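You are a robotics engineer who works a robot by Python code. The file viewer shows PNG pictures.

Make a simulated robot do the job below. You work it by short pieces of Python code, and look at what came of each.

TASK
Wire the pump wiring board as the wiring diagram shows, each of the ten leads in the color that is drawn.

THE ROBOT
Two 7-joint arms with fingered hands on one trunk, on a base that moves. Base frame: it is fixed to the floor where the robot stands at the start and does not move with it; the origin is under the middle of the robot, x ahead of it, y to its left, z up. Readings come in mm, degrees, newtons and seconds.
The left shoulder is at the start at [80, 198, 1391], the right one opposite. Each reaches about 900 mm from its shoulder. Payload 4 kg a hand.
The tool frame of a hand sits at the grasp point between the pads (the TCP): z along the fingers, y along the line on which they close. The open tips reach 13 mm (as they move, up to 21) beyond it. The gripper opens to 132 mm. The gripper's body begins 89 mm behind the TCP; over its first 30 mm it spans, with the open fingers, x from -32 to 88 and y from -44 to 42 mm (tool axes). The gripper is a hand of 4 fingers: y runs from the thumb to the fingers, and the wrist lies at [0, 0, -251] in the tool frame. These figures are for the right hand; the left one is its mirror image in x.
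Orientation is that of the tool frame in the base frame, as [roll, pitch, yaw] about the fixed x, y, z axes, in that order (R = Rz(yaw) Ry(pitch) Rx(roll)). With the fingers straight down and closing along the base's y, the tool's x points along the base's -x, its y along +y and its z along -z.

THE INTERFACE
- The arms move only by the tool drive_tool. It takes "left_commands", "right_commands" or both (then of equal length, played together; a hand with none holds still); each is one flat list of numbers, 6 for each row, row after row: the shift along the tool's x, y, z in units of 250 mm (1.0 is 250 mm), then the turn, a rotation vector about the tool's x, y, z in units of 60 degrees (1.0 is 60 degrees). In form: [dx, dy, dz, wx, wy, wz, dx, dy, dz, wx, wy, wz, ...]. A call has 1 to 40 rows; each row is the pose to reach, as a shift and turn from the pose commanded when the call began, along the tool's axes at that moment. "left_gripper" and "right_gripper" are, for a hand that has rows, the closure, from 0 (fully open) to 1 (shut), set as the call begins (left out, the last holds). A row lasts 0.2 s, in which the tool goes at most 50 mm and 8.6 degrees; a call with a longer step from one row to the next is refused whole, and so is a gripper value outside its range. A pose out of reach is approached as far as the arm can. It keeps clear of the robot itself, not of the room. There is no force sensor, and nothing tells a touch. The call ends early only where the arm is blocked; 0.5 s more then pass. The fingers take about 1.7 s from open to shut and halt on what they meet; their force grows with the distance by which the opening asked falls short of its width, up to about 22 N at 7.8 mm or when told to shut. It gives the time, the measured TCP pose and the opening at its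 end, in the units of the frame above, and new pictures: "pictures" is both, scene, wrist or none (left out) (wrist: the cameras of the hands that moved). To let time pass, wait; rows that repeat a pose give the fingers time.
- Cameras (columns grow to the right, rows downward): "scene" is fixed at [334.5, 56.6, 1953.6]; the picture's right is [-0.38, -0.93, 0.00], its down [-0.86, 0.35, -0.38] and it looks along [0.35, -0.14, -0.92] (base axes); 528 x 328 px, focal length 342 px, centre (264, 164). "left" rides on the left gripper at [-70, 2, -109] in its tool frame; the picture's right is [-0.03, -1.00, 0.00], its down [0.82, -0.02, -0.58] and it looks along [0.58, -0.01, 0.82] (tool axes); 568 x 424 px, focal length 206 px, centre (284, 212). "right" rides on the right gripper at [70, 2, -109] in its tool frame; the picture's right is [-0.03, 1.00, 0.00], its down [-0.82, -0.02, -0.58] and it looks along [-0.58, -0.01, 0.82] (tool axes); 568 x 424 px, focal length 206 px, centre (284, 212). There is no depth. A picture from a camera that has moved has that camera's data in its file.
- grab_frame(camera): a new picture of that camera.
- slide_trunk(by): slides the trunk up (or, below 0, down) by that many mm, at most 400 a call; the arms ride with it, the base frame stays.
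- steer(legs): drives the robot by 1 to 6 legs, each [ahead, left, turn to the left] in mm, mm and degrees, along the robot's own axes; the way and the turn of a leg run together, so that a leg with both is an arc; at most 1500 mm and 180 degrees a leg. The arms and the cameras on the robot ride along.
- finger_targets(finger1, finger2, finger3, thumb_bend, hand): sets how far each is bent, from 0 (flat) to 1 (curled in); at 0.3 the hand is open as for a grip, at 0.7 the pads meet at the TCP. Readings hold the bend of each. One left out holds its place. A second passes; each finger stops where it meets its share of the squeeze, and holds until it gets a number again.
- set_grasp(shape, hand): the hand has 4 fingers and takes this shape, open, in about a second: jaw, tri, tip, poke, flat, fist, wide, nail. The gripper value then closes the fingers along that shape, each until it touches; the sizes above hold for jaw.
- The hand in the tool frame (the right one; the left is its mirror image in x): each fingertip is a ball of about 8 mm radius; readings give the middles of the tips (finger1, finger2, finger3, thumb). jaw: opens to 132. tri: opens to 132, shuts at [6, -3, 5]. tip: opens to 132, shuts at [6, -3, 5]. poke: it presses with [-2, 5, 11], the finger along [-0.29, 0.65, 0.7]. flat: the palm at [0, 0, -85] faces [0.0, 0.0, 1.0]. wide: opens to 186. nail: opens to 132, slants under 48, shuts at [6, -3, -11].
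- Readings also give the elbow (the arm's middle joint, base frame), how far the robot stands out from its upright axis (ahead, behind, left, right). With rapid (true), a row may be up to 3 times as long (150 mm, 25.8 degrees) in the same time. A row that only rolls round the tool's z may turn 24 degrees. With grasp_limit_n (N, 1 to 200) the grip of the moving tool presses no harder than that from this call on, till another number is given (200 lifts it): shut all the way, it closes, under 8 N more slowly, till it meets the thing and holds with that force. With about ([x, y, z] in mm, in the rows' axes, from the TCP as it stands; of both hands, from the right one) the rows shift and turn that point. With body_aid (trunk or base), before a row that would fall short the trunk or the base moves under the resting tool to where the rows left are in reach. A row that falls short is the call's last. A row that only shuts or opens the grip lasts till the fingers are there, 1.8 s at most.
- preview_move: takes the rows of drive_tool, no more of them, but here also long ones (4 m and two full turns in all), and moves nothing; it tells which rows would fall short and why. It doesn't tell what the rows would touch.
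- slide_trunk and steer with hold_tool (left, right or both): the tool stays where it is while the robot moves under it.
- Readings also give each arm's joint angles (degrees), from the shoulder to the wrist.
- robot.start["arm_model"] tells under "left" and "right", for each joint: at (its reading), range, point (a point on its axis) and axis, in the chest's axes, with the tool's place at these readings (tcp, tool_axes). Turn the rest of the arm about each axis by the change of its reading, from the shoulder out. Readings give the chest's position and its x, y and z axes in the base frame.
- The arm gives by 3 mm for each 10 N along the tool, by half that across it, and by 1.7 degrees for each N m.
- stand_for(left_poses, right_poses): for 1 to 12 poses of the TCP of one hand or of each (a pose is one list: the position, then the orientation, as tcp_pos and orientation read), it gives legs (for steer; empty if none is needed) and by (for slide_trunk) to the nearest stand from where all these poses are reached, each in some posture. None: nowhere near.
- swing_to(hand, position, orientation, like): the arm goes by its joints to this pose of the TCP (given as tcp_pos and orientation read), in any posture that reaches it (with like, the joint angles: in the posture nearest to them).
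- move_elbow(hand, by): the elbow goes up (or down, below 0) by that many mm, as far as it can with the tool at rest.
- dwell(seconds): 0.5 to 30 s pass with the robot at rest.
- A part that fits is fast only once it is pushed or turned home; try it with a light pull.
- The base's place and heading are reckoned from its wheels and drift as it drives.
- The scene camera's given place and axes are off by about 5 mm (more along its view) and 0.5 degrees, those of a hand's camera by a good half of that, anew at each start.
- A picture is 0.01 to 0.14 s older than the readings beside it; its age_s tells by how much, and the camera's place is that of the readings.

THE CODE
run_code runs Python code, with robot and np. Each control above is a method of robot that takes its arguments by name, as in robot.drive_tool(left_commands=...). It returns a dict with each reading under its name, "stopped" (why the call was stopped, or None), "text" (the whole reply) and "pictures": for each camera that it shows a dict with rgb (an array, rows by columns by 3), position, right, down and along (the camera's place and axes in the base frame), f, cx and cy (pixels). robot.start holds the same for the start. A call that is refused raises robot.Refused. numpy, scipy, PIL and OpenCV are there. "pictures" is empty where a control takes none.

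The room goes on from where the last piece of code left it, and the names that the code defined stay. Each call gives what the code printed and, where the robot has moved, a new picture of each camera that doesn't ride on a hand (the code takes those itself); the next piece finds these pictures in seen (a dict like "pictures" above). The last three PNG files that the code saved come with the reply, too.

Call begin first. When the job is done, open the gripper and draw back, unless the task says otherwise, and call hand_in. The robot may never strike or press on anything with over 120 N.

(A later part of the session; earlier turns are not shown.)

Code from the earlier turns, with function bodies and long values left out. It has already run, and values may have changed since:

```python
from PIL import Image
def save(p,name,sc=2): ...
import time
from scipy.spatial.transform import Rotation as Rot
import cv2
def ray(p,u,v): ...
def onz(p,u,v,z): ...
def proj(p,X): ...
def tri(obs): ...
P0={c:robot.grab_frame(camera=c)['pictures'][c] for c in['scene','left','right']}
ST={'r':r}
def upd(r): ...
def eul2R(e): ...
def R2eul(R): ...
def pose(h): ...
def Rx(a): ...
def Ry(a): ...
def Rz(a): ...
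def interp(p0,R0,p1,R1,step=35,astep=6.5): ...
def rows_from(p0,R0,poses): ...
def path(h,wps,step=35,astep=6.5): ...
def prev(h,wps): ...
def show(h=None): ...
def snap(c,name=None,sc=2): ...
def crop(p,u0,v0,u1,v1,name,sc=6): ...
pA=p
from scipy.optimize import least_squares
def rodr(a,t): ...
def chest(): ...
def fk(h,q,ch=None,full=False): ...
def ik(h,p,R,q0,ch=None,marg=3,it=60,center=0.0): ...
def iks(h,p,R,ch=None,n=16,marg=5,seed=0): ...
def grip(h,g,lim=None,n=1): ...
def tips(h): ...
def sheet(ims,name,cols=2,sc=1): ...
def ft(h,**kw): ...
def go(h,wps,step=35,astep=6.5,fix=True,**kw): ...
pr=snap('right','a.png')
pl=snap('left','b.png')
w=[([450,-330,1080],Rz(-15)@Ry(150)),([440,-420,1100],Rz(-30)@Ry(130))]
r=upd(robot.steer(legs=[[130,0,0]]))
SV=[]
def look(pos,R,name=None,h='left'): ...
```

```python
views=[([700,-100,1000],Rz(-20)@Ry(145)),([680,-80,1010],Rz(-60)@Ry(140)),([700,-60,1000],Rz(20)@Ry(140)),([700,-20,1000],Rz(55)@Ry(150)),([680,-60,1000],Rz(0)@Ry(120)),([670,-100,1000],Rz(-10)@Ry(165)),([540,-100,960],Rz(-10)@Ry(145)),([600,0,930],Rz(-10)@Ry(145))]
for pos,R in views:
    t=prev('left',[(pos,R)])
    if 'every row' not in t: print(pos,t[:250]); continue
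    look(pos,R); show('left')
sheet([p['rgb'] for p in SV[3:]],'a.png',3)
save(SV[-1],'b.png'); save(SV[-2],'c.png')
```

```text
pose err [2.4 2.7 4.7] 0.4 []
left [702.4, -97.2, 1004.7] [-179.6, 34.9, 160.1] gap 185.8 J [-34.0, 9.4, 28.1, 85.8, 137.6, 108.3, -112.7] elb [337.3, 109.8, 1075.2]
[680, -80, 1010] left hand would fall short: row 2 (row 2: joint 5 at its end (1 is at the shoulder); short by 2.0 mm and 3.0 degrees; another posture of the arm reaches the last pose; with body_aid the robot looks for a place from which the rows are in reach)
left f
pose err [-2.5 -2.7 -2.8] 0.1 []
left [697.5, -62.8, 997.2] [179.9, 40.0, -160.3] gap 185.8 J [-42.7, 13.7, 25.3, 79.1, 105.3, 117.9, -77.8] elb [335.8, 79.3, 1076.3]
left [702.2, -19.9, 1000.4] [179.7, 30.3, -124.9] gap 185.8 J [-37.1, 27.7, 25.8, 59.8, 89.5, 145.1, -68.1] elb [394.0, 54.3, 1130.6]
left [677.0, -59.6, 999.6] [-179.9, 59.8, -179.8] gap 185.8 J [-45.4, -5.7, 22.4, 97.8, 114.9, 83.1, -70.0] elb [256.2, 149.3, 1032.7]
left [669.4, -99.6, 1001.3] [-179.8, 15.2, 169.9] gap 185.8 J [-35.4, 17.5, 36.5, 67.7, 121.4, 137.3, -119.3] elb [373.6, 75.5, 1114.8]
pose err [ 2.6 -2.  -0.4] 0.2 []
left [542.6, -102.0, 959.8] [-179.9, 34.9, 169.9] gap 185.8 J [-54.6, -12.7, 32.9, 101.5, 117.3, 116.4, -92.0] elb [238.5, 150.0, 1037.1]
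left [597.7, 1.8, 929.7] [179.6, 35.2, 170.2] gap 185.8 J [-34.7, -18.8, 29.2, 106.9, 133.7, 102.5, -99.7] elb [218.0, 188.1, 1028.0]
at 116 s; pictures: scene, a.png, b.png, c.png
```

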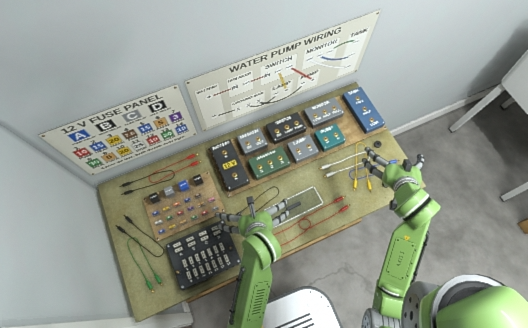

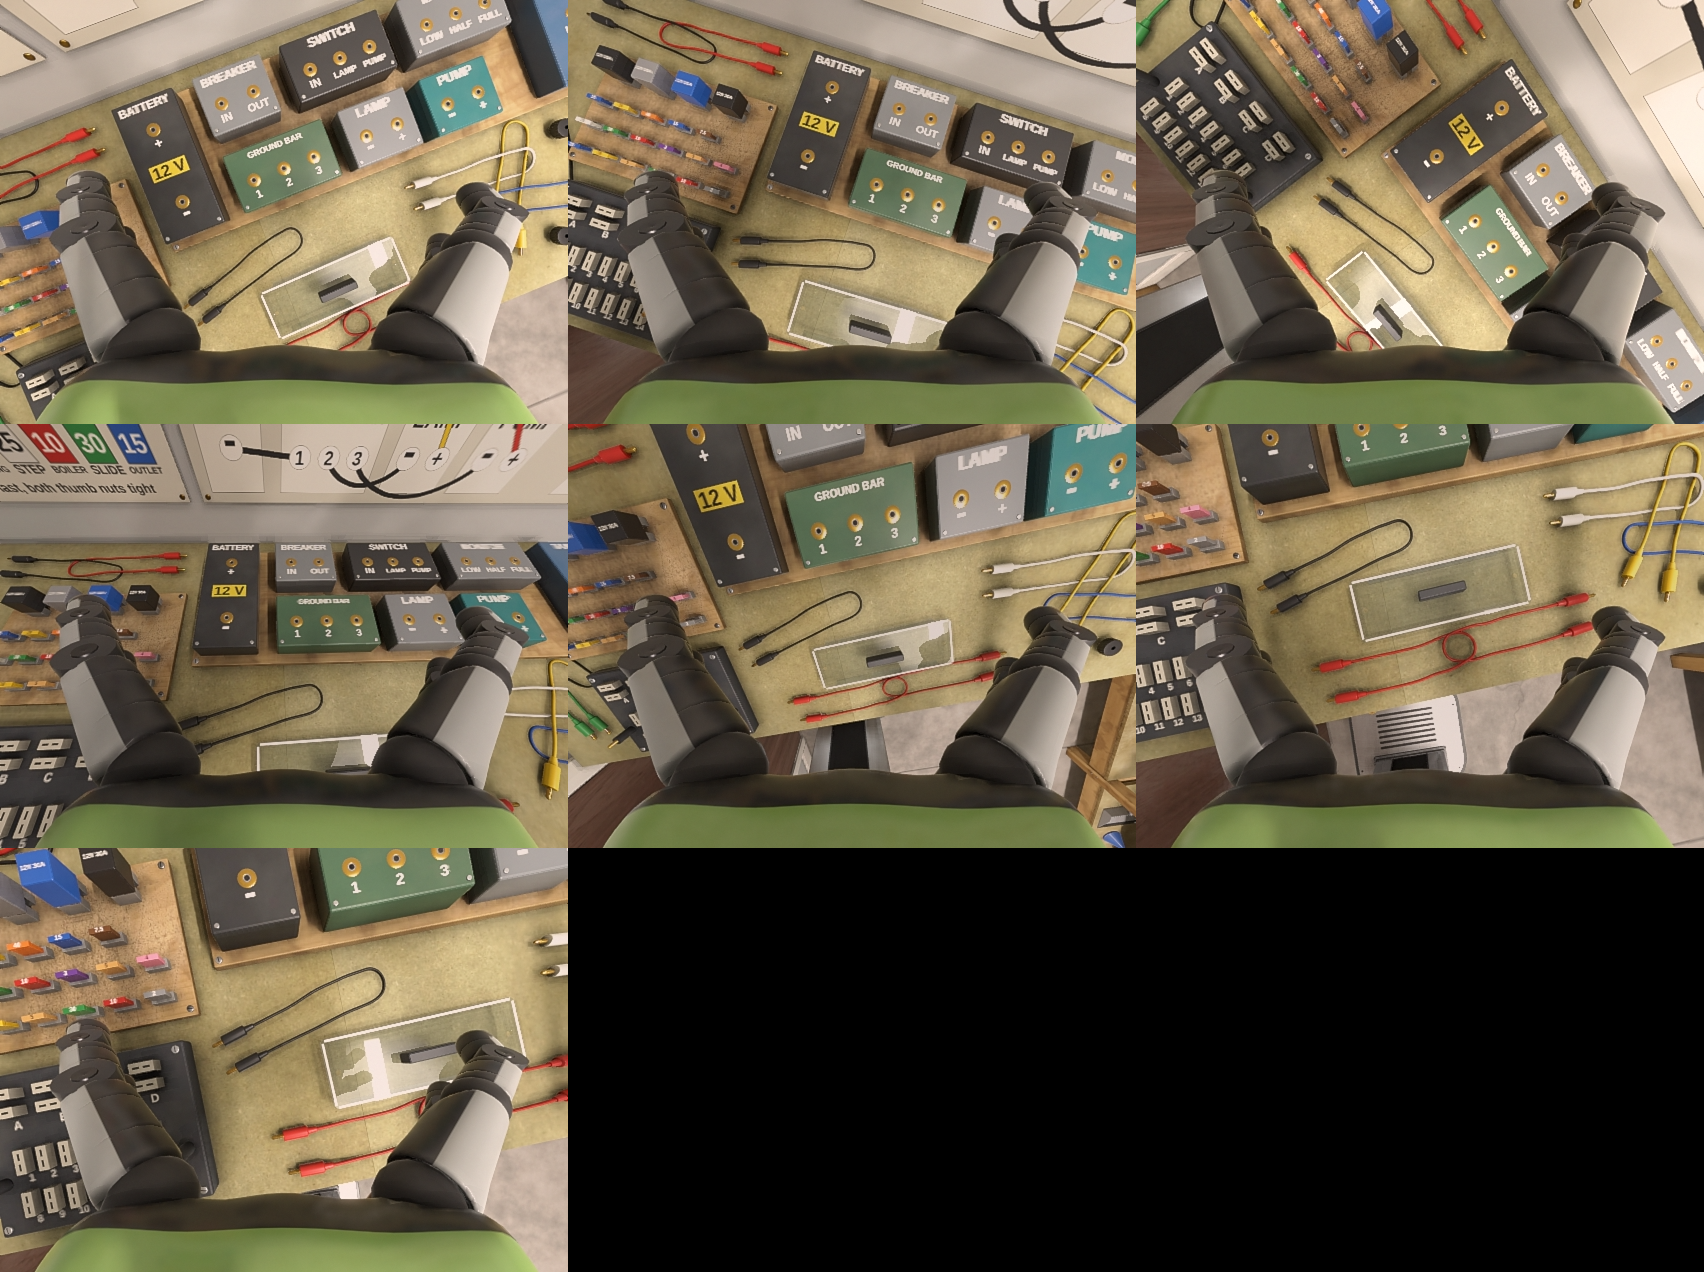

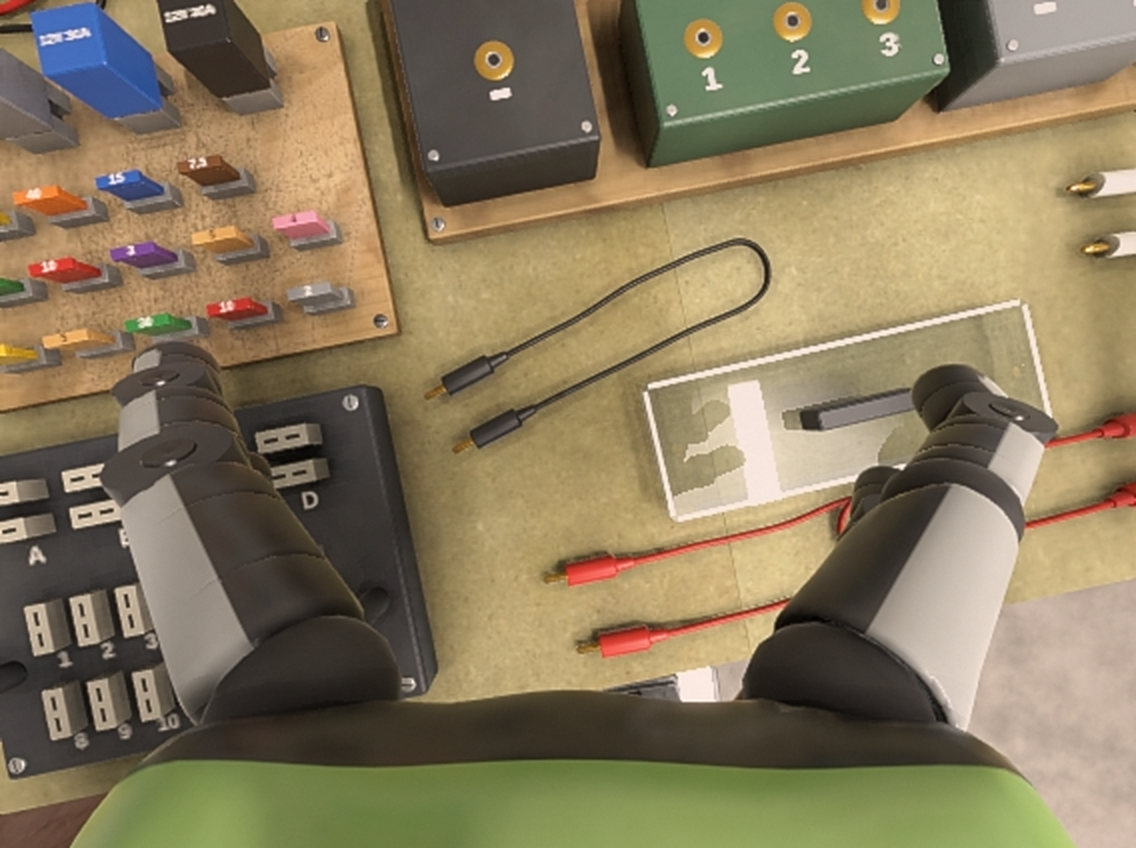

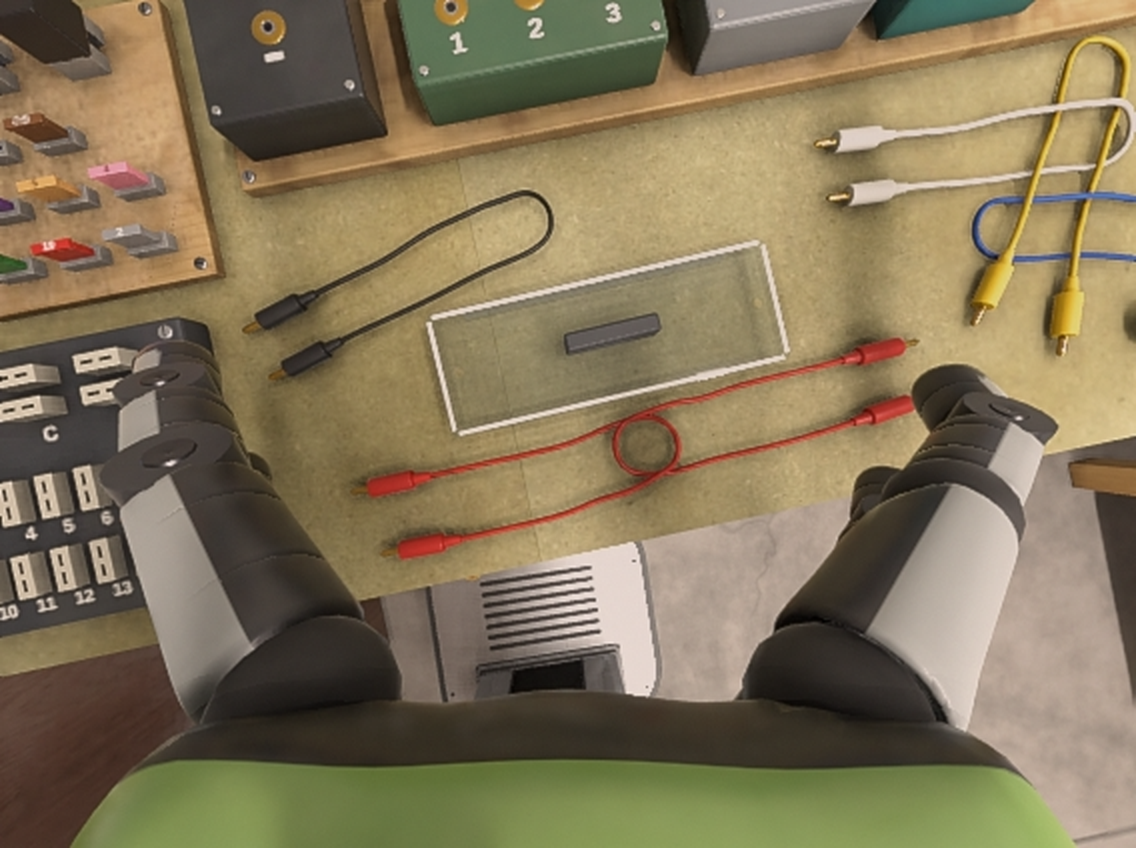

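```python
from scipy.sparse import lil_matrix
def camR(p): return np.stack([p['right'],p['down'],p['along']],1).astype(float)
# mask of hand in wide pose: pixels constant across views
stack=np.stack([np.asarray(p['rgb']).astype(float) for p in SV])
poly=np.array([[15,424],[45,385],[95,362],[48,240],[58,168],[105,165],[140,235],[205,342],[370,342],[425,230],[455,178],[500,180],[535,210],[488,365],[545,424]],np.int32)
MASK=np.full((424,568),255,np.uint8); cv2.fillPoly(MASK,[poly],0); MASK=cv2.erode(MASK,np.ones((9,9)))
sift=cv2.SIFT_create(contrastThreshold=0.02,enable_precise_upscale=True)
def feats(p,mask=MASK):
    g=cv2.cvtColor(np.asarray(p['rgb']).astype(np.uint8),cv2.COLOR_RGB2GRAY)
    k,d=sift.detectAndCompute(g,mask); keep=[i for i,x in enumerate(k) if x.size<9]
    return np.array([k[i].pt for i in keep])+0.5,d[keep]
F=[feats(p) for p in SV]
bf=cv2.BFMatcher()
def tracks(V,F,tol=2.5):
    par={}
    def find(a):
        while par.setdefault(a,a)!=a: a=par[a]
        return a
    for i in range(len(V)):
        for j in range(i+1,len(V)):
            for m,n in bf.knnMatch(F[i][1],F[j][1],k=2):
                if m.distance<0.8*n.distance:
                    X,res=tri([(V[i],*F[i][0][m.queryIdx]),(V[j],*F[j][0][m.trainIdx])])
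                    if np.abs(res).max()<tol and 820<X[2]<1100: par[find((i,m.queryIdx))]=find((j,m.trainIdx))
    T={}
    for a in list(par): T.setdefault(find(a),[]).append(a)
    return [t for t in T.values() if len(t)>=3 and len({a[0] for a in t})==len(t)]
T=tracks(SV,F); print(len(T))
def bundle(V,F,T,extra=True,sp=0.3,sr=0.07):
    X0=np.array([tri([(V[i],*F[i][0][k]) for i,k in t])[0] for t in T])
    vi=np.array([i for t in T for i,k in t]); pi=np.array([n for n,t in enumerate(T) for _ in t]); uv=np.array([F[i][0][k] for t in T for i,k in t])
    C=np.array([p['position'] for p in V]); Rs=np.array([Rot.from_matrix(camR(p)).as_matrix() for p in V]); nv=len(V)
    def res(x):
        dv=x[8:8+6*nv].reshape(nv,6); X=x[8+6*nv:].reshape(-1,3)
        Rc=Rs@Rot.from_rotvec(np.radians(x[3:6]+dv[:,3:])).as_matrix(); Cc=C+Rs@x[:3]+dv[:,:3]
        Y=np.einsum('nji,nj->ni',Rc[vi],X[pi]-Cc[vi]); n=Y[:,:2]/Y[:,2:]; n=n*(1+x[7]*0.01*(n**2).sum(1,keepdims=True))
        e=(n*(V[0]['f']+x[6])+[284,212]-uv)/0.3
        return np.r_[e.ravel(),(dv/[sp,sp,sp,sr,sr,sr]).ravel(),x[:3]/4,x[3:6]/0.5,x[6:8]/(2 if extra else 0.001)]
    x0=np.r_[np.zeros(8+6*nv),X0.ravel()]
    S=lil_matrix((len(res(x0)),len(x0)),dtype=int)
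    for n in range(len(vi)):
        S[2*n:2*n+2,:8]=1; S[2*n:2*n+2,8+6*vi[n]:14+6*vi[n]]=1; S[2*n:2*n+2,8+6*nv+3*pi[n]:11+6*nv+3*pi[n]]=1
    b=2*len(vi)
    for n in range(6*nv): S[b+n,8+n]=1
    for n in range(8): S[b+6*nv+n,n]=1
    s=least_squares(res,x0,jac_sparsity=S,loss='soft_l1',x_scale='jac',max_nfev=60,tr_options=dict(atol=1e-10,btol=1e-10))
    print('cost',s.cost,'med px',np.median(np.abs(s.fun[:b]))*0.3)
    return s.x[:8],s.x[8:8+6*nv].reshape(nv,6),s.x[8+6*nv:].reshape(-1,3)
t0=time.time()
cal,dv,X=bundle(SV,F,T); print(cal); print(dv); print(time.time()-t0)
print(np.histogram(X[:,2],bins=np.arange(840,920,2)))
```

```text
220
cost 1655.6719596935095 med px 0.08649904789089648
[-1.43 -2.43 -2.83 -0.03  0.18 -0.18  0.4  -0.01]
[[-0.15  0.14  0.56  0.    0.06  0.09]
 [ 0.06 -0.1   0.17  0.01  0.14 -0.04]
 [ 0.04 -0.97 -0.67  0.02  0.05  0.05]
 [ 0.11 -0.04  0.73  0.15 -0.09 -0.05]
 [-1.98  0.59 -0.15 -0.01 -0.04  0.02]
 [ 0.69 -0.3  -0.43 -0.05  0.03  0.02]
 [ 0.02  0.04  0.34 -0.02 -0.03 -0.01]
 [ 0.13  0.56 -0.18 -0.01 -0.03  0.02]
 [ 0.11  0.28  0.2  -0.02 -0.01 -0.08]
 [-0.67 -0.68 -0.59  0.   -0.03 -0.01]]
2.2067224979400635
(array([ 0,  0,  0,  0,  5, 17,  3,  5, 12, 13,  2,  2,  3,  4,  2,  0,  2,  2,  2,  1,  0,  3,  0,  4, 28, 96,  3,  5,  0,  1,  0,  0,  0,  0,  0,
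        0,  0,  0,  0]), array([840, 842, 844, 846, 848, 850, 852, 854, 856, 858, 860, 862, 864, 866, 868, 870, 872, 874, 876, 878, 880, 882, 884, 886, 888, 890, 892, 894,
       896, 898, 900, 902, 904, 906, 908, 910, 912, 914, 916, 918]))
at 116 s; pictures: none, as the robot has not moved
```

```python
cal,dv,X=bundle(SV,F,T,extra=False,sp=0.6); print(cal)
CAL={'left':cal[:6].copy(),'right':np.zeros(6),'scene':np.zeros(6)}
def corr(p,c,d=np.zeros(6)):
    R=Rot.from_matrix(camR(p)).as_matrix(); q=dict(p); q['position']=np.array(p['position'])+R@CAL[c][:3]+d[:3]
    R2=R@Rot.from_rotvec(np.radians(CAL[c][3:]+d[3:])).as_matrix(); q['right'],q['down'],q['along']=R2.T; q['raw']=p; return q
SC=[corr(p,'left',d) for p,d in zip(SV,dv)]
def ortho(p,cx,cy,z,hw,hh=None,s=4,grid=10,big=50):
    # image: up=+x, right=-y ; hw half width (y), hh half height (x)
    hh=hh or hw
    ys=cy+hw-(np.arange(int(2*hw*s))+0.5)/s; xs=cx+hh-(np.arange(int(2*hh*s))+0.5)/s
    XX,YY=np.meshgrid(xs,ys,indexing='ij'); Pn=np.stack([XX,YY,np.full_like(XX,z)],-1)
    uv=proj(p,Pn)-0.5; back=((Pn-p['position'])@p['along'])<1; uv[back]=-100
    im=cv2.remap(np.asarray(p['rgb']).astype(np.uint8),uv[...,0].astype(np.float32),uv[...,1].astype(np.float32),cv2.INTER_CUBIC)
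    if grid:
        for x in np.arange(np.ceil((cx-hh)/grid)*grid,cx+hh,grid):
            v=int((cx+hh-x)*s); 
            for y in np.arange(np.ceil((cy-hw)/grid)*grid,cy+hw,grid):
                cv2.circle(im,(int((cy+hw-y)*s),v),1 if (x%big or y%big) else 3,(0,255,255),-1)
            if x%big==0: cv2.putText(im,str(int(x)),(2,v+4),0,0.45,(0,255,255),1)
        for y in np.arange(np.ceil((cy-hw)/big)*big,cy+hw,big): cv2.putText(im,str(int(y)),(int((cy+hw-y)*s)-12,12),0,0.45,(0,255,255),1)
    return im
Image.fromarray(ortho(SC[-1],560,-10,856,110,90,7)).save('a.png')
Image.fromarray(ortho(SC[3],770,-170,891,250,120,3.4)).save('b.png')
Image.fromarray(ortho(SC[-1],720,-40,891,80,40,10)).save('c.png')
```

```text
cost 1639.109004174041 med px 0.08514297675576188
[-1.31 -2.4  -2.07 -0.06  0.15 -0.17  0.   -0.  ]
at 116 s; pictures: a.png, b.png, c.png
```

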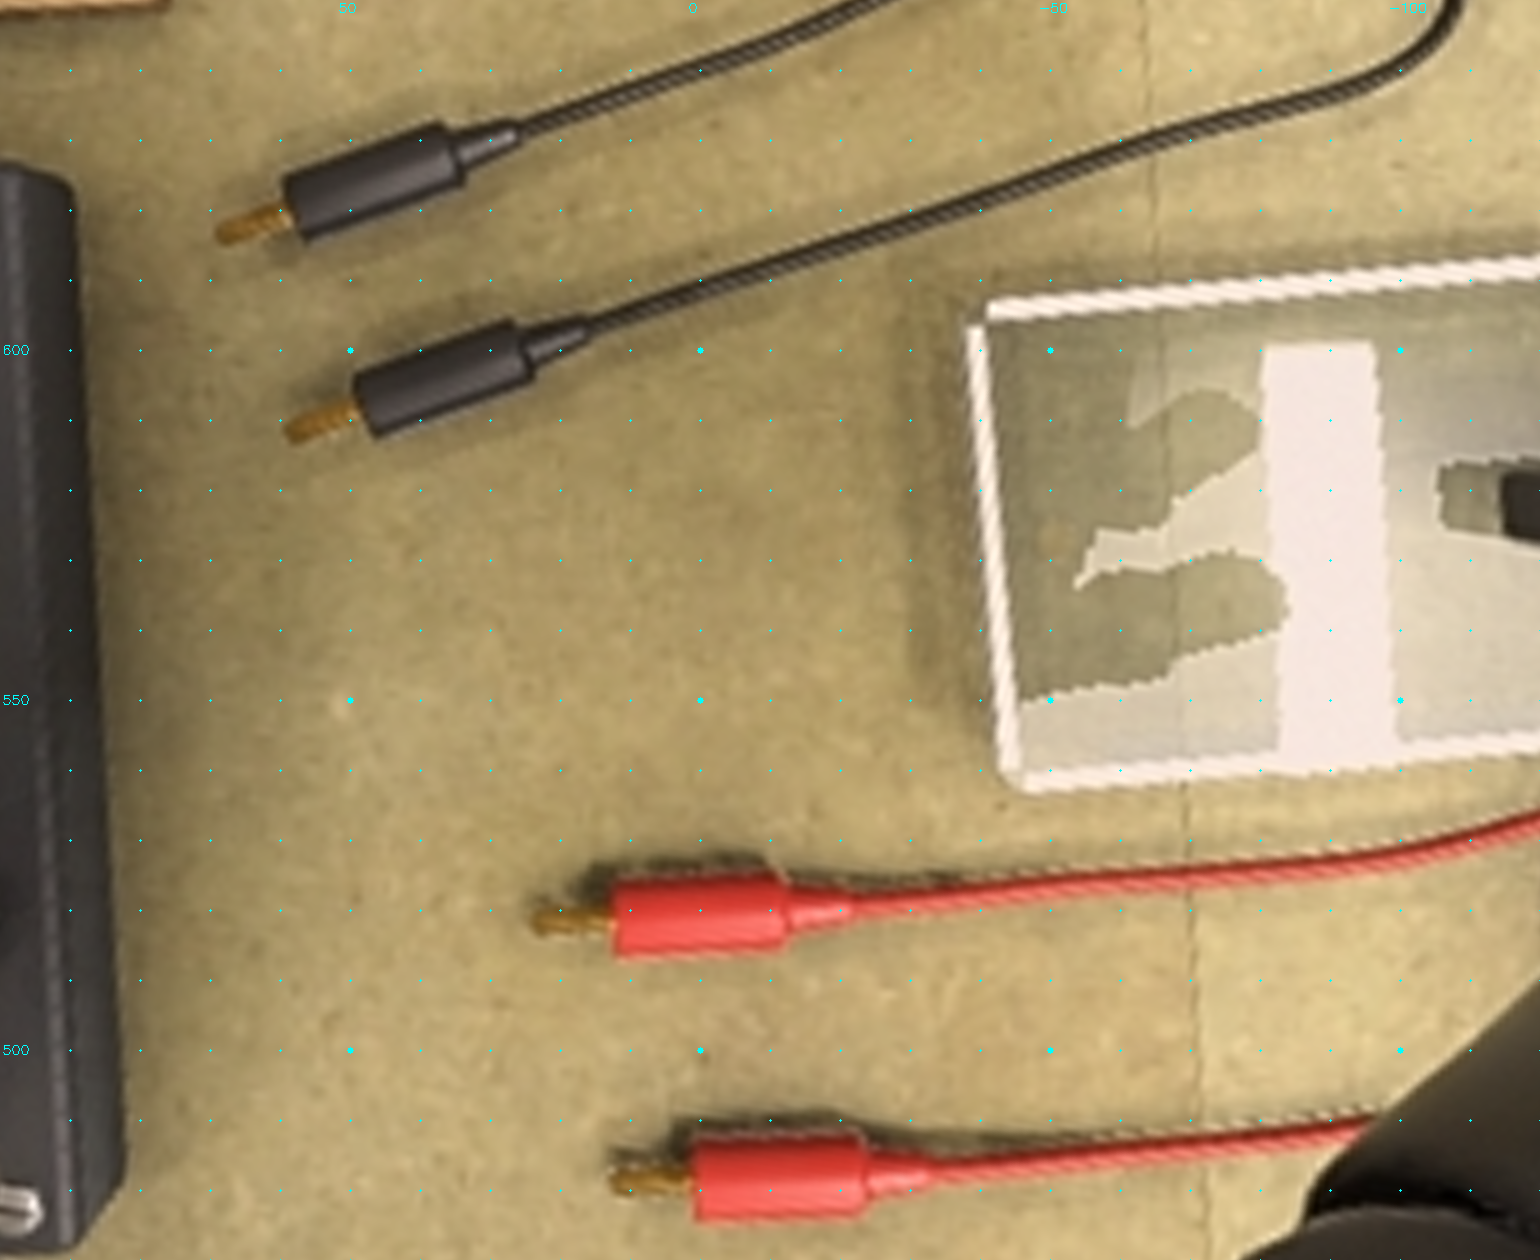

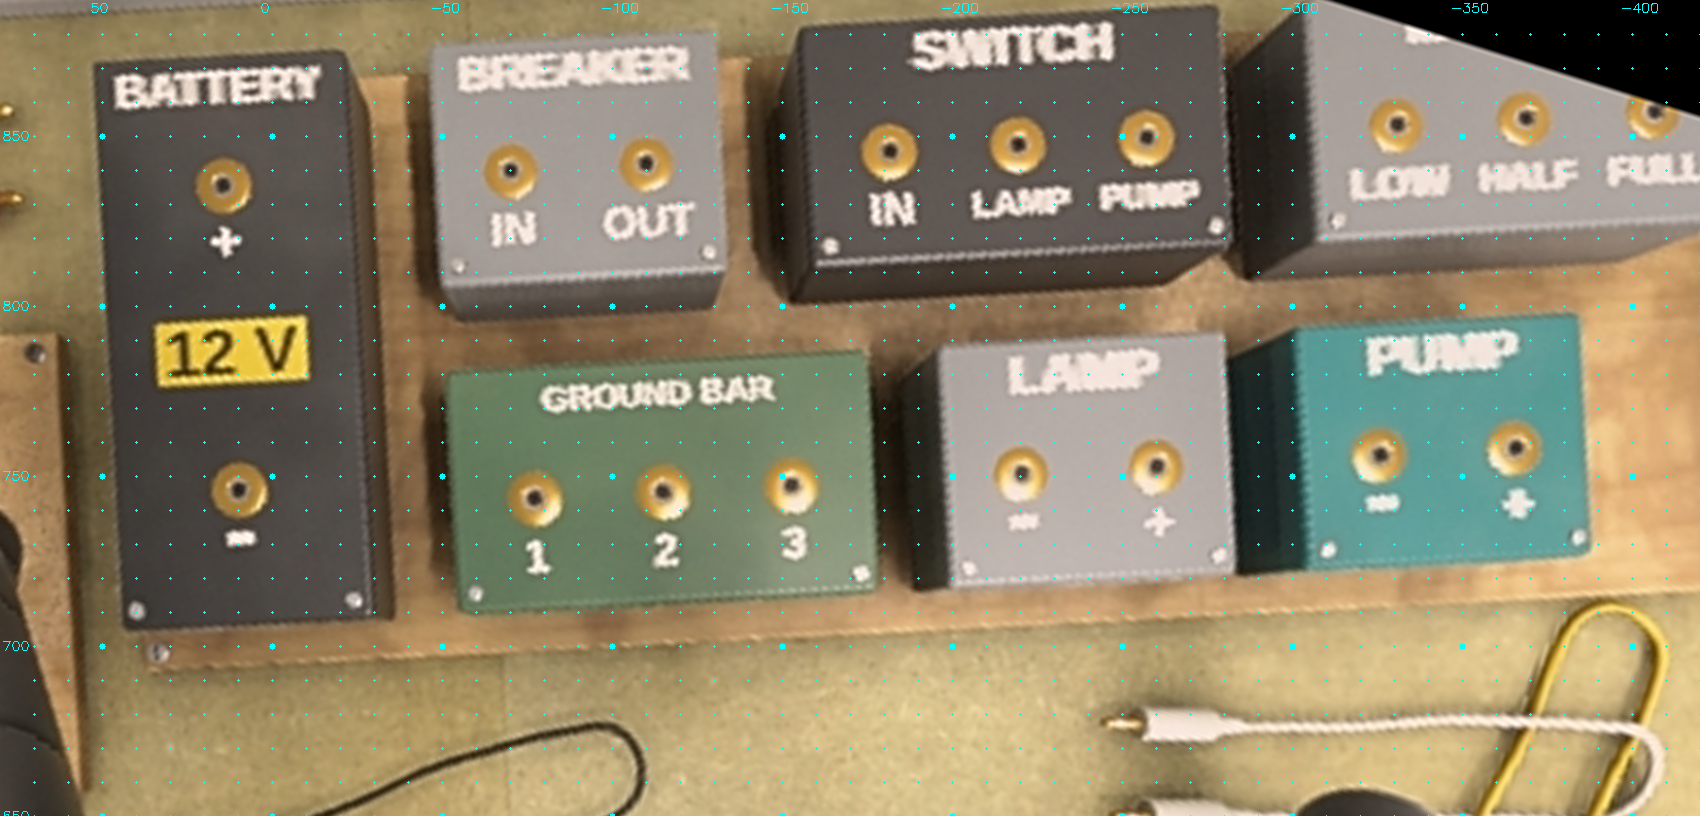

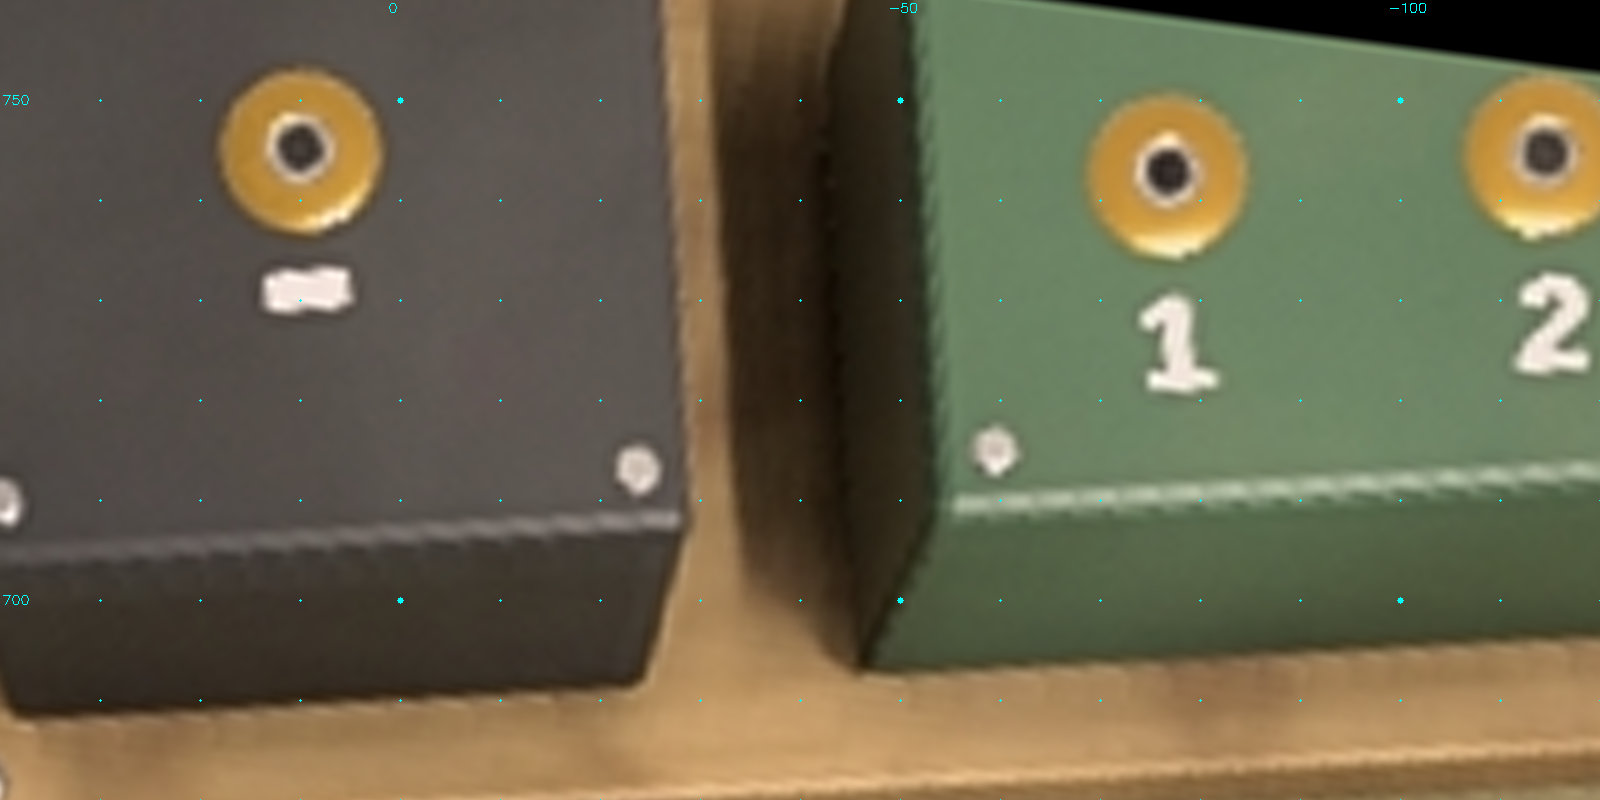

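```python
Image.fromarray(ortho(SC[1],800,250,855,220,120,3.6)).save('a.png')
Image.fromarray(ortho(SC[0],620,330,855,130,200,3.2)).save('b.png')
print('wall pts',X[X[:,2]>930][:20])
def cam_tool(h):
    p=SV[-1]; pt,Rt=p['tool']; q=corr(p,h); return dict(position=Rt.T@(q['position']-pt),right=Rt.T@q['right'],down=Rt.T@q['down'],along=Rt.T@q['along'],f=p['f'],cx=284,cy=212)
print([ (p['tool'][1].T@(np.array(p['position'])-p['tool'][0]), p['tool'][1].T@p['along']) for p in SV[:4]])
CT={'left':cam_tool('left')}; print(CT)
def onplane(p,u,v,n,d):
    o,dd=ray(p,u,v); n=np.array(n,float); return o+dd*(d-o@n)/(dd@n)
for nm,uv,x in [('PIP',(200,273),8),('DIP',(236,237),9),('tip',(258,223),18),('PIP3',(374,273),8),('DIP3',(334,236),9),('tip3',(306,222),18)]:
    print(nm,onplane(CT['left'],*uv,[1,0,0],x))
print(tri([(SC[1],855/2,188/2),(SC[2],328/2,172/2)]),tri([(SC[1],921/2,191/2),(SC[2],394/2,154/2)]))
```

```text
wall pts [[ 932.38 -174.89  940.73]
 [ 673.7   148.1   945.16]
 [ 708.26  -21.22  991.45]]
[(array([ -70.85,    0.4 , -108.97]), array([ 0.58, -0.01,  0.82])), (array([ -68.98,    1.63, -109.47]), array([ 0.58, -0.01,  0.82])), (array([ -70.44,    2.3 , -109.1 ]), array([ 0.58, -0.01,  0.82])), (array([ -68.02,   -0.01, -107.28]), array([ 0.58, -0.02,  0.81]))]
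{'left': {'position': array([ -72.96,    2.76, -109.51]), 'right': array([-0.03, -1.  , -0.  ]), 'down': array([ 0.82, -0.02, -0.58]), 'along': array([ 0.58, -0.02,  0.82]), 'f': 206.3, 'cx': 284, 'cy': 212}}
PIP [  8.    39.86 -46.54]
DIP [  9.    27.97 -19.99]
tip [18.   18.05  4.79]
PIP3 [  8.   -43.65 -44.91]
DIP3 [  9.   -29.8  -17.45]
tip3 [ 18.   -16.1    7.09]
(array([918.74,  87.1 , 927.03]), [array([ 0.1, -0.1]), array([0.1, 0.1])]) (array([920.12,  51.63, 928.36]), [array([-0.1,  0.2]), array([-0.1, -0.3])])
at 116 s; pictures: a.png, b.png
```

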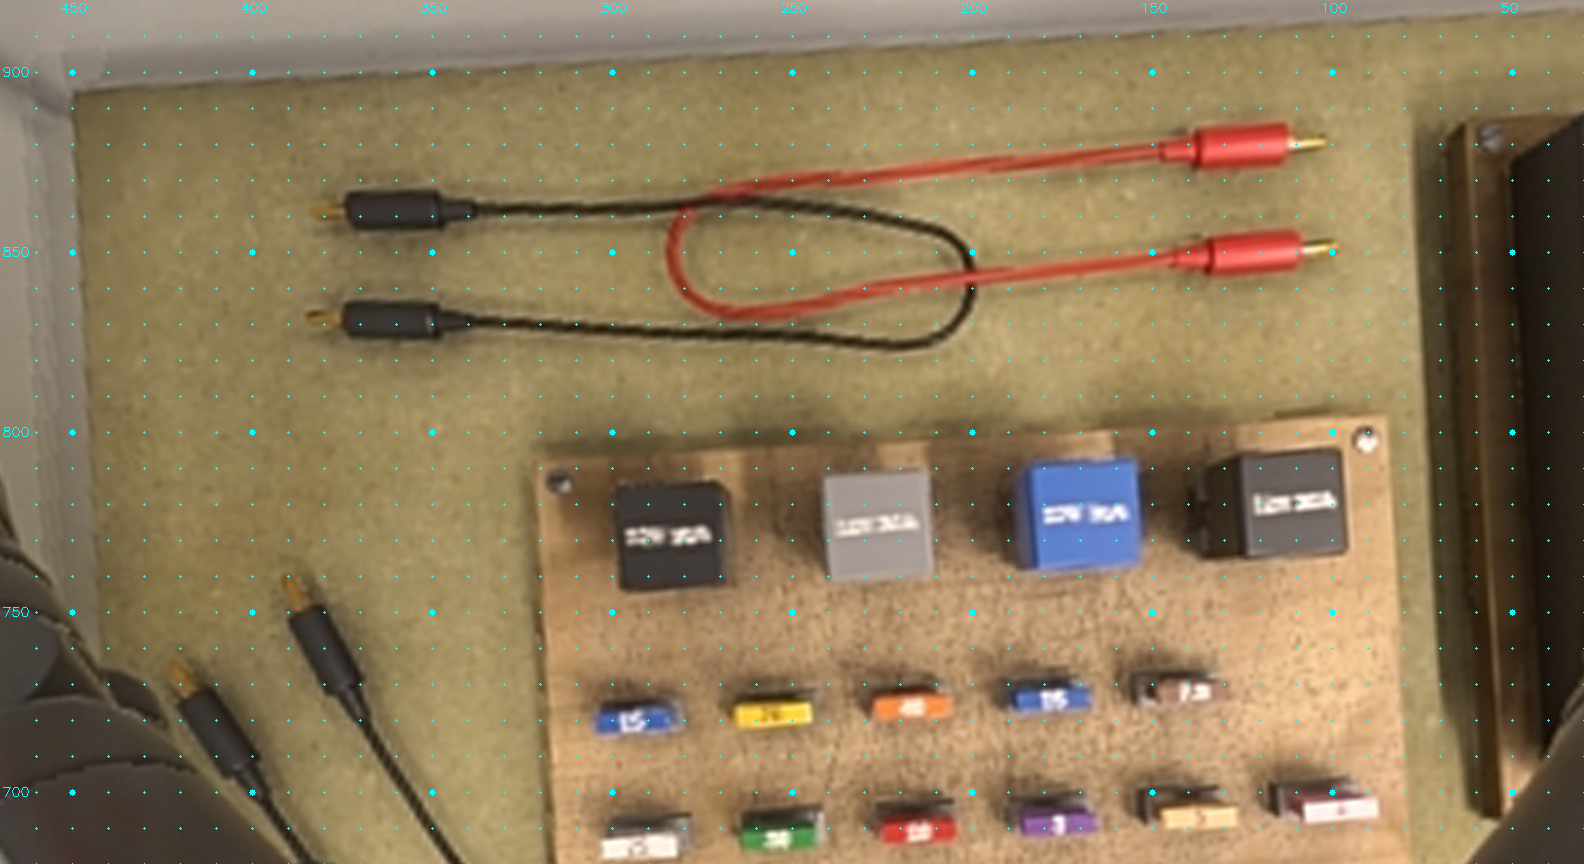

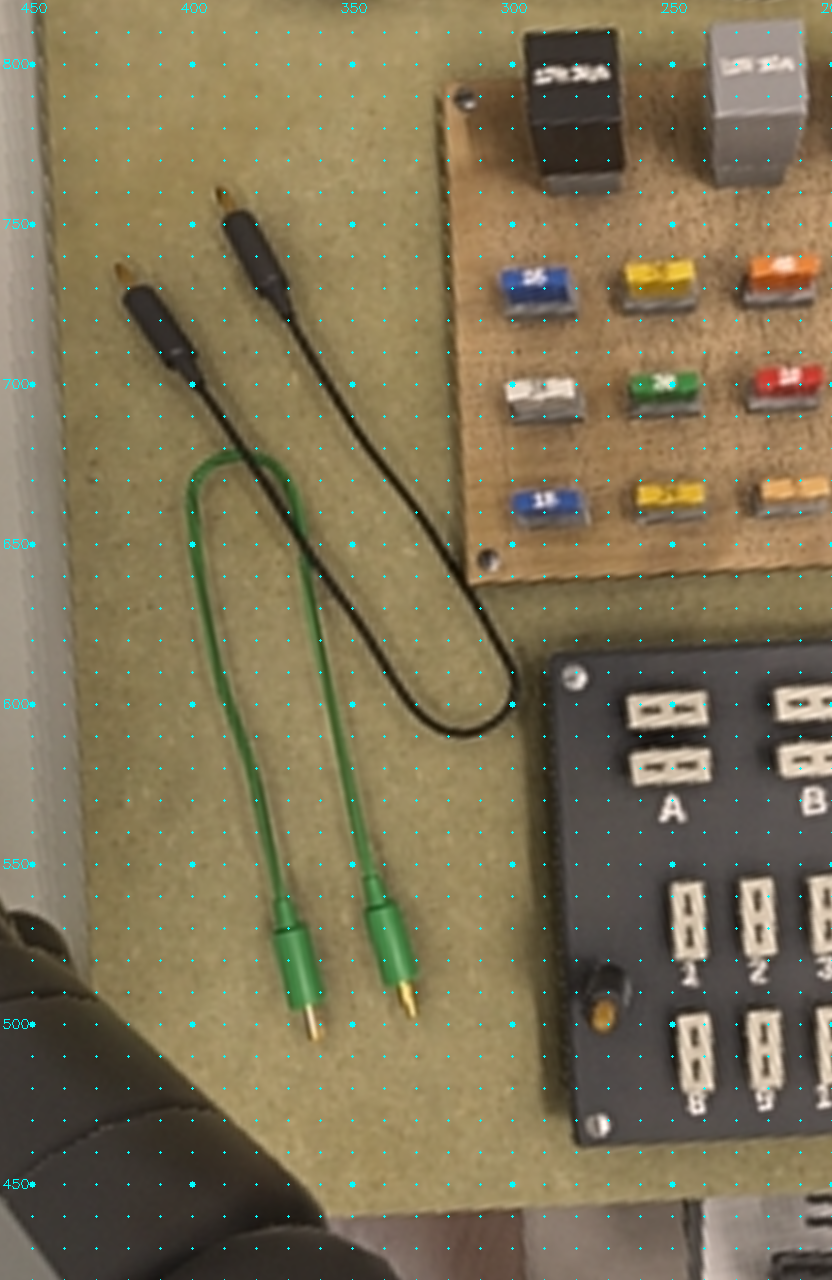

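```python
go('left',[([560,20,1080],Ry(140))])
upd(robot.set_grasp(shape='nail',hand='left')); grip('left',1.0); upd(robot.dwell(seconds=1)); tips('left')
ims=[snap('left')['rgb']]
for b in [0.62,0.68]:
    ft('left',finger2=b,finger3=b); upd(robot.dwell(seconds=1)); tips('left'); ims.append(snap('left')['rgb'])
sheet(ims,'a.png',2,1.5)
AL=20
def Rpick(psi,al=AL): return Rz(psi-180)@Ry(180+al)
def Rins(phi,al=AL): return Rz(phi)@Ry(90+al)
PB=np.array([18,0,5.5])
def tcp_for(Pw,R,pt=PB): return np.array(Pw,float)-R@pt
for nm,Pw,R in [('red',[482,-13,858],Rpick(92)),('red2',[519,-2,858],Rpick(92)),('blk',[596,35,858],Rpick(110)),('bat+',[835,14,908],Rins(3)),('brk',[840,-70,908],Rins(-10)),('green',[524,338,858],Rpick(193)),('blkL',[740,380,858],Rpick(25)),('blkB',[831,358,858],Rpick(88)),('redB',[850,124,858],Rpick(-86))]:
    print(nm,iks('left',tcp_for(Pw,R),R))
```

```text
nail 0.1 [0.77, 0.75, 0.75, 0.87] [[-17.6, 3.7, -12.2], [17.9, 5.1, -10.2], [17.6, -5.9, -9.9], [-18.7, -6.1, -11.8]]
fingers 0.1 [0.76, 0.62, 0.62, 0.93] [[-17.8, 3.8, -11.5], [18.1, 21.3, 4.9], [18.1, -21.2, 5.1], [-19.3, -4.6, -12.1]]
fingers 0.1 [0.76, 0.68, 0.68, 0.96] [[-17.8, 3.8, -11.5], [17.9, 12.2, 4.9], [17.9, -10.5, 5.5], [-19.3, -4.6, -12.1]]
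red [array([ -48.31,  -12.16,   59.39,   49.23,   44.68, -145.52,  105.36]), array([-48.31,  -8.08,  48.53,  59.52, 101.08, 153.82, 161.21])]
red2 [array([-43.72,  -2.76,  44.35,  58.17, 102.92, 150.32, 159.46]), array([ -43.72,   -6.52,   54.64,   48.38,   41.72, -143.25,   98.83])]
blk [array([-31.32,  38.92, -21.  ,  83.62,  96.56, 159.  , 157.25]), array([ -31.32,   10.9 ,   45.3 ,   35.86,   39.17, -137.36,  101.31])]
bat+ [array([-26.2 ,  -3.65,  57.9 ,  24.01, 101.39,  34.07, -20.57]), array([-26.22,   8.91,  17.39,  64.21, -42.21, -41.06, 158.62])]
brk [array([-29.18,   4.18,  59.79,   8.81,  96.36,  21.44, -10.92]), array([-29.19,  13.78,  16.44,  58.37, -36.37, -30.73, 145.73]), array([-29.19,  18.22,   6.18,  65.56, 129.56,  31.91, -52.35])]
green [array([  21.71,   -5.35,   61.15,   36.88,   56.64, -147.51,  140.55]), array([  21.71,   -2.75,   51.96,   46.94,  109.44,  156.43, -166.78])]
blkL [array([ 17.84,  18.83,   4.99,  81.24, 145.39, 102.89,  65.01]), array([ 17.84,   6.66,  32.06,  62.1 ,  27.04, -97.19, -53.15])]
blkB []
redB []
at 129 s; pictures: scene, a.png
```

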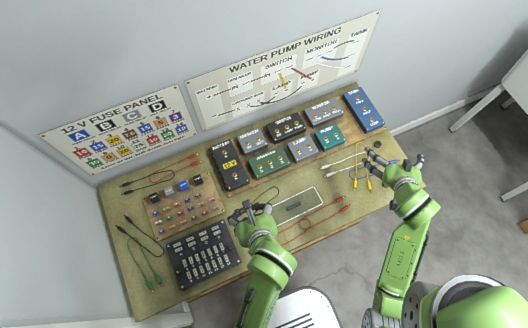

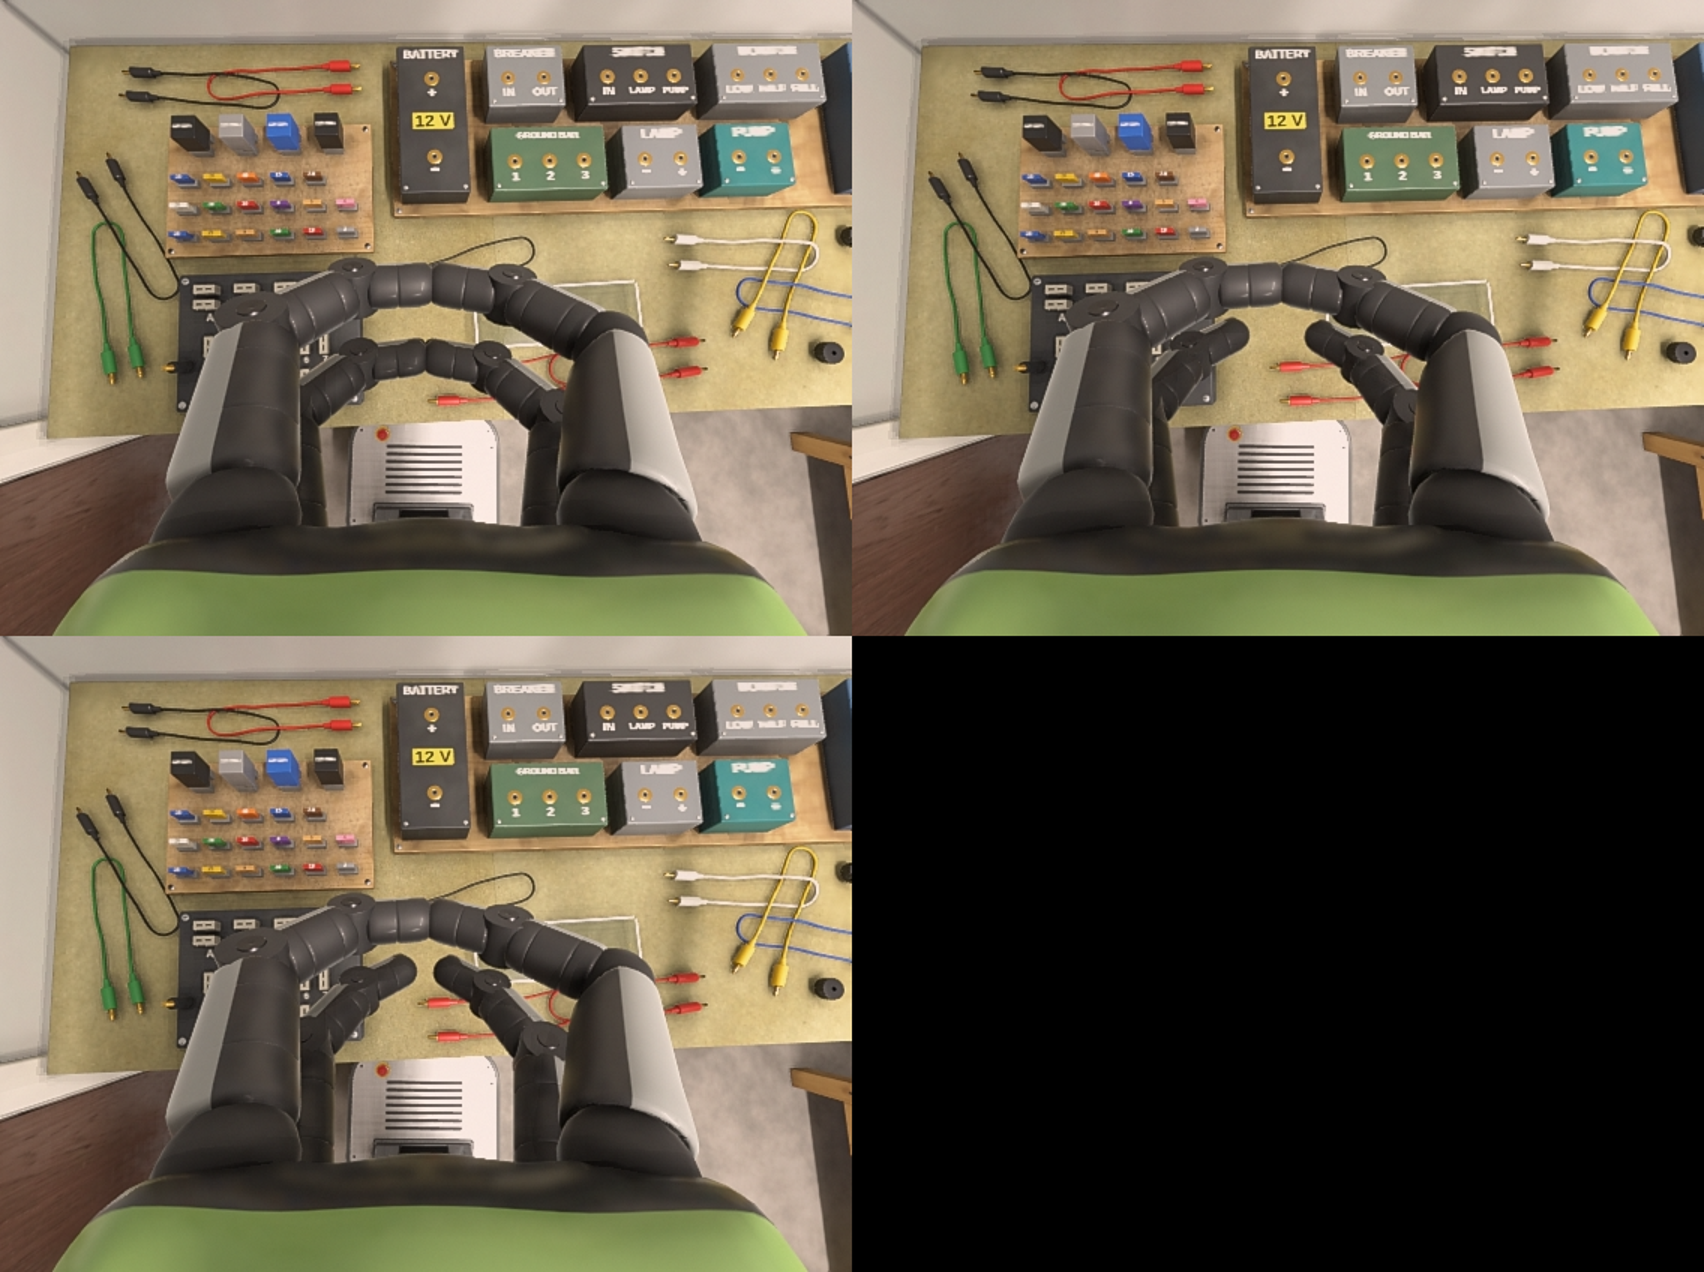

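```python
def margin(h,p,R,ch,sgn,q0=None):
    best=None
    for mg in [30,22,15,10,6,3]:
        for q5,q7 in ([(30,120),(30,0),(30,-120),(-40,150)] if sgn<0 else [(130,-120),(130,0),(130,140)]):
            q,e=ik(h,p,R,[0,5,35,60,q5,sgn*90,q7],ch,mg,it=40)
            if e<1 and q[5]*sgn>0: return mg,np.round(q).astype(int).tolist()
    return 0,None
for by,cz in [(-250,1420),(-250,1330),(-150,1420),(-150,1330)]:
    ch=(np.array([132,by,cz]),np.eye(3)); print(by,cz)
    for nm,Pw,R in [('red2',[519,-2,858],Rpick(92)),('up',[519,-2,1100],Rpick(92)),('upins',[650,-2,1150],Rins(10)),('brk',[840,-70,908],Rins(15)),('p2',[650,30,858],Rpick(120)),('bat+',[835,14,908],Rins(3))]:
        print('  ',nm,margin('left',tcp_for(Pw,R),R,ch,-1))
sheet([ortho(SC[-2],510,-150,852,50,40,8,0),ortho(SC[-2],650,-370,852,50,40,8,0),ortho(SC[-2],600,-360,852,50,40,8,0),ortho(SC[1],850,240,852,50,40,8,0)],'a.png',2)
```

```text
-250 1420
   red2 (30, [-10, -22, 35, 81, 22, -121, 51])
   up (0, None)
   upins (22, [3, -41, 43, 120, 7, -61, 114])
   brk (10, [-11, -2, 50, 19, -85, -28, -160])
   p2 (30, [-1, 19, 22, 43, 22, -116, 70])
   bat+ (30, [8, 6, 10, 64, 28, -13, 67])
-250 1330
   red2 (30, [-10, -36, 64, 75, 29, -134, 57])
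   up (0, None)
   upins (22, [3, -37, 54, 122, 16, -83, 119])
   brk (22, [-11, 2, 21, 72, -34, -42, 149])
   p2 (30, [-1, 9, 47, 40, 32, -133, 77])
   bat+ (30, [8, -2, 23, 75, 18, -30, 87])
-150 1420
   red2 (30, [-26, -18, 38, 72, 27, -127, 71])
   up (0, None)
   upins (22, [-24, -38, 44, 116, -17, -72, 142])
   brk (15, [-24, 9, 39, 19, -77, -42, -156])
   p2 (30, [-12, 22, 22, 38, 25, -118, 83])
   bat+ (30, [-7, 7, 7, 66, -37, -16, 137])
-150 1330
   red2 (22, [-26, -31, 66, 65, 37, -142, 79])
   up (0, None)
   upins (30, [-24, -36, 57, 117, -6, -89, 139])
   brk (6, [-24, 10, 15, 69, -42, -53, 166])
   p2 (30, [-12, 11, 50, 32, 34, -134, 90])
   bat+ (30, [-7, -3, 23, 75, -12, -32, 119])
at 129 s; pictures: a.png
```

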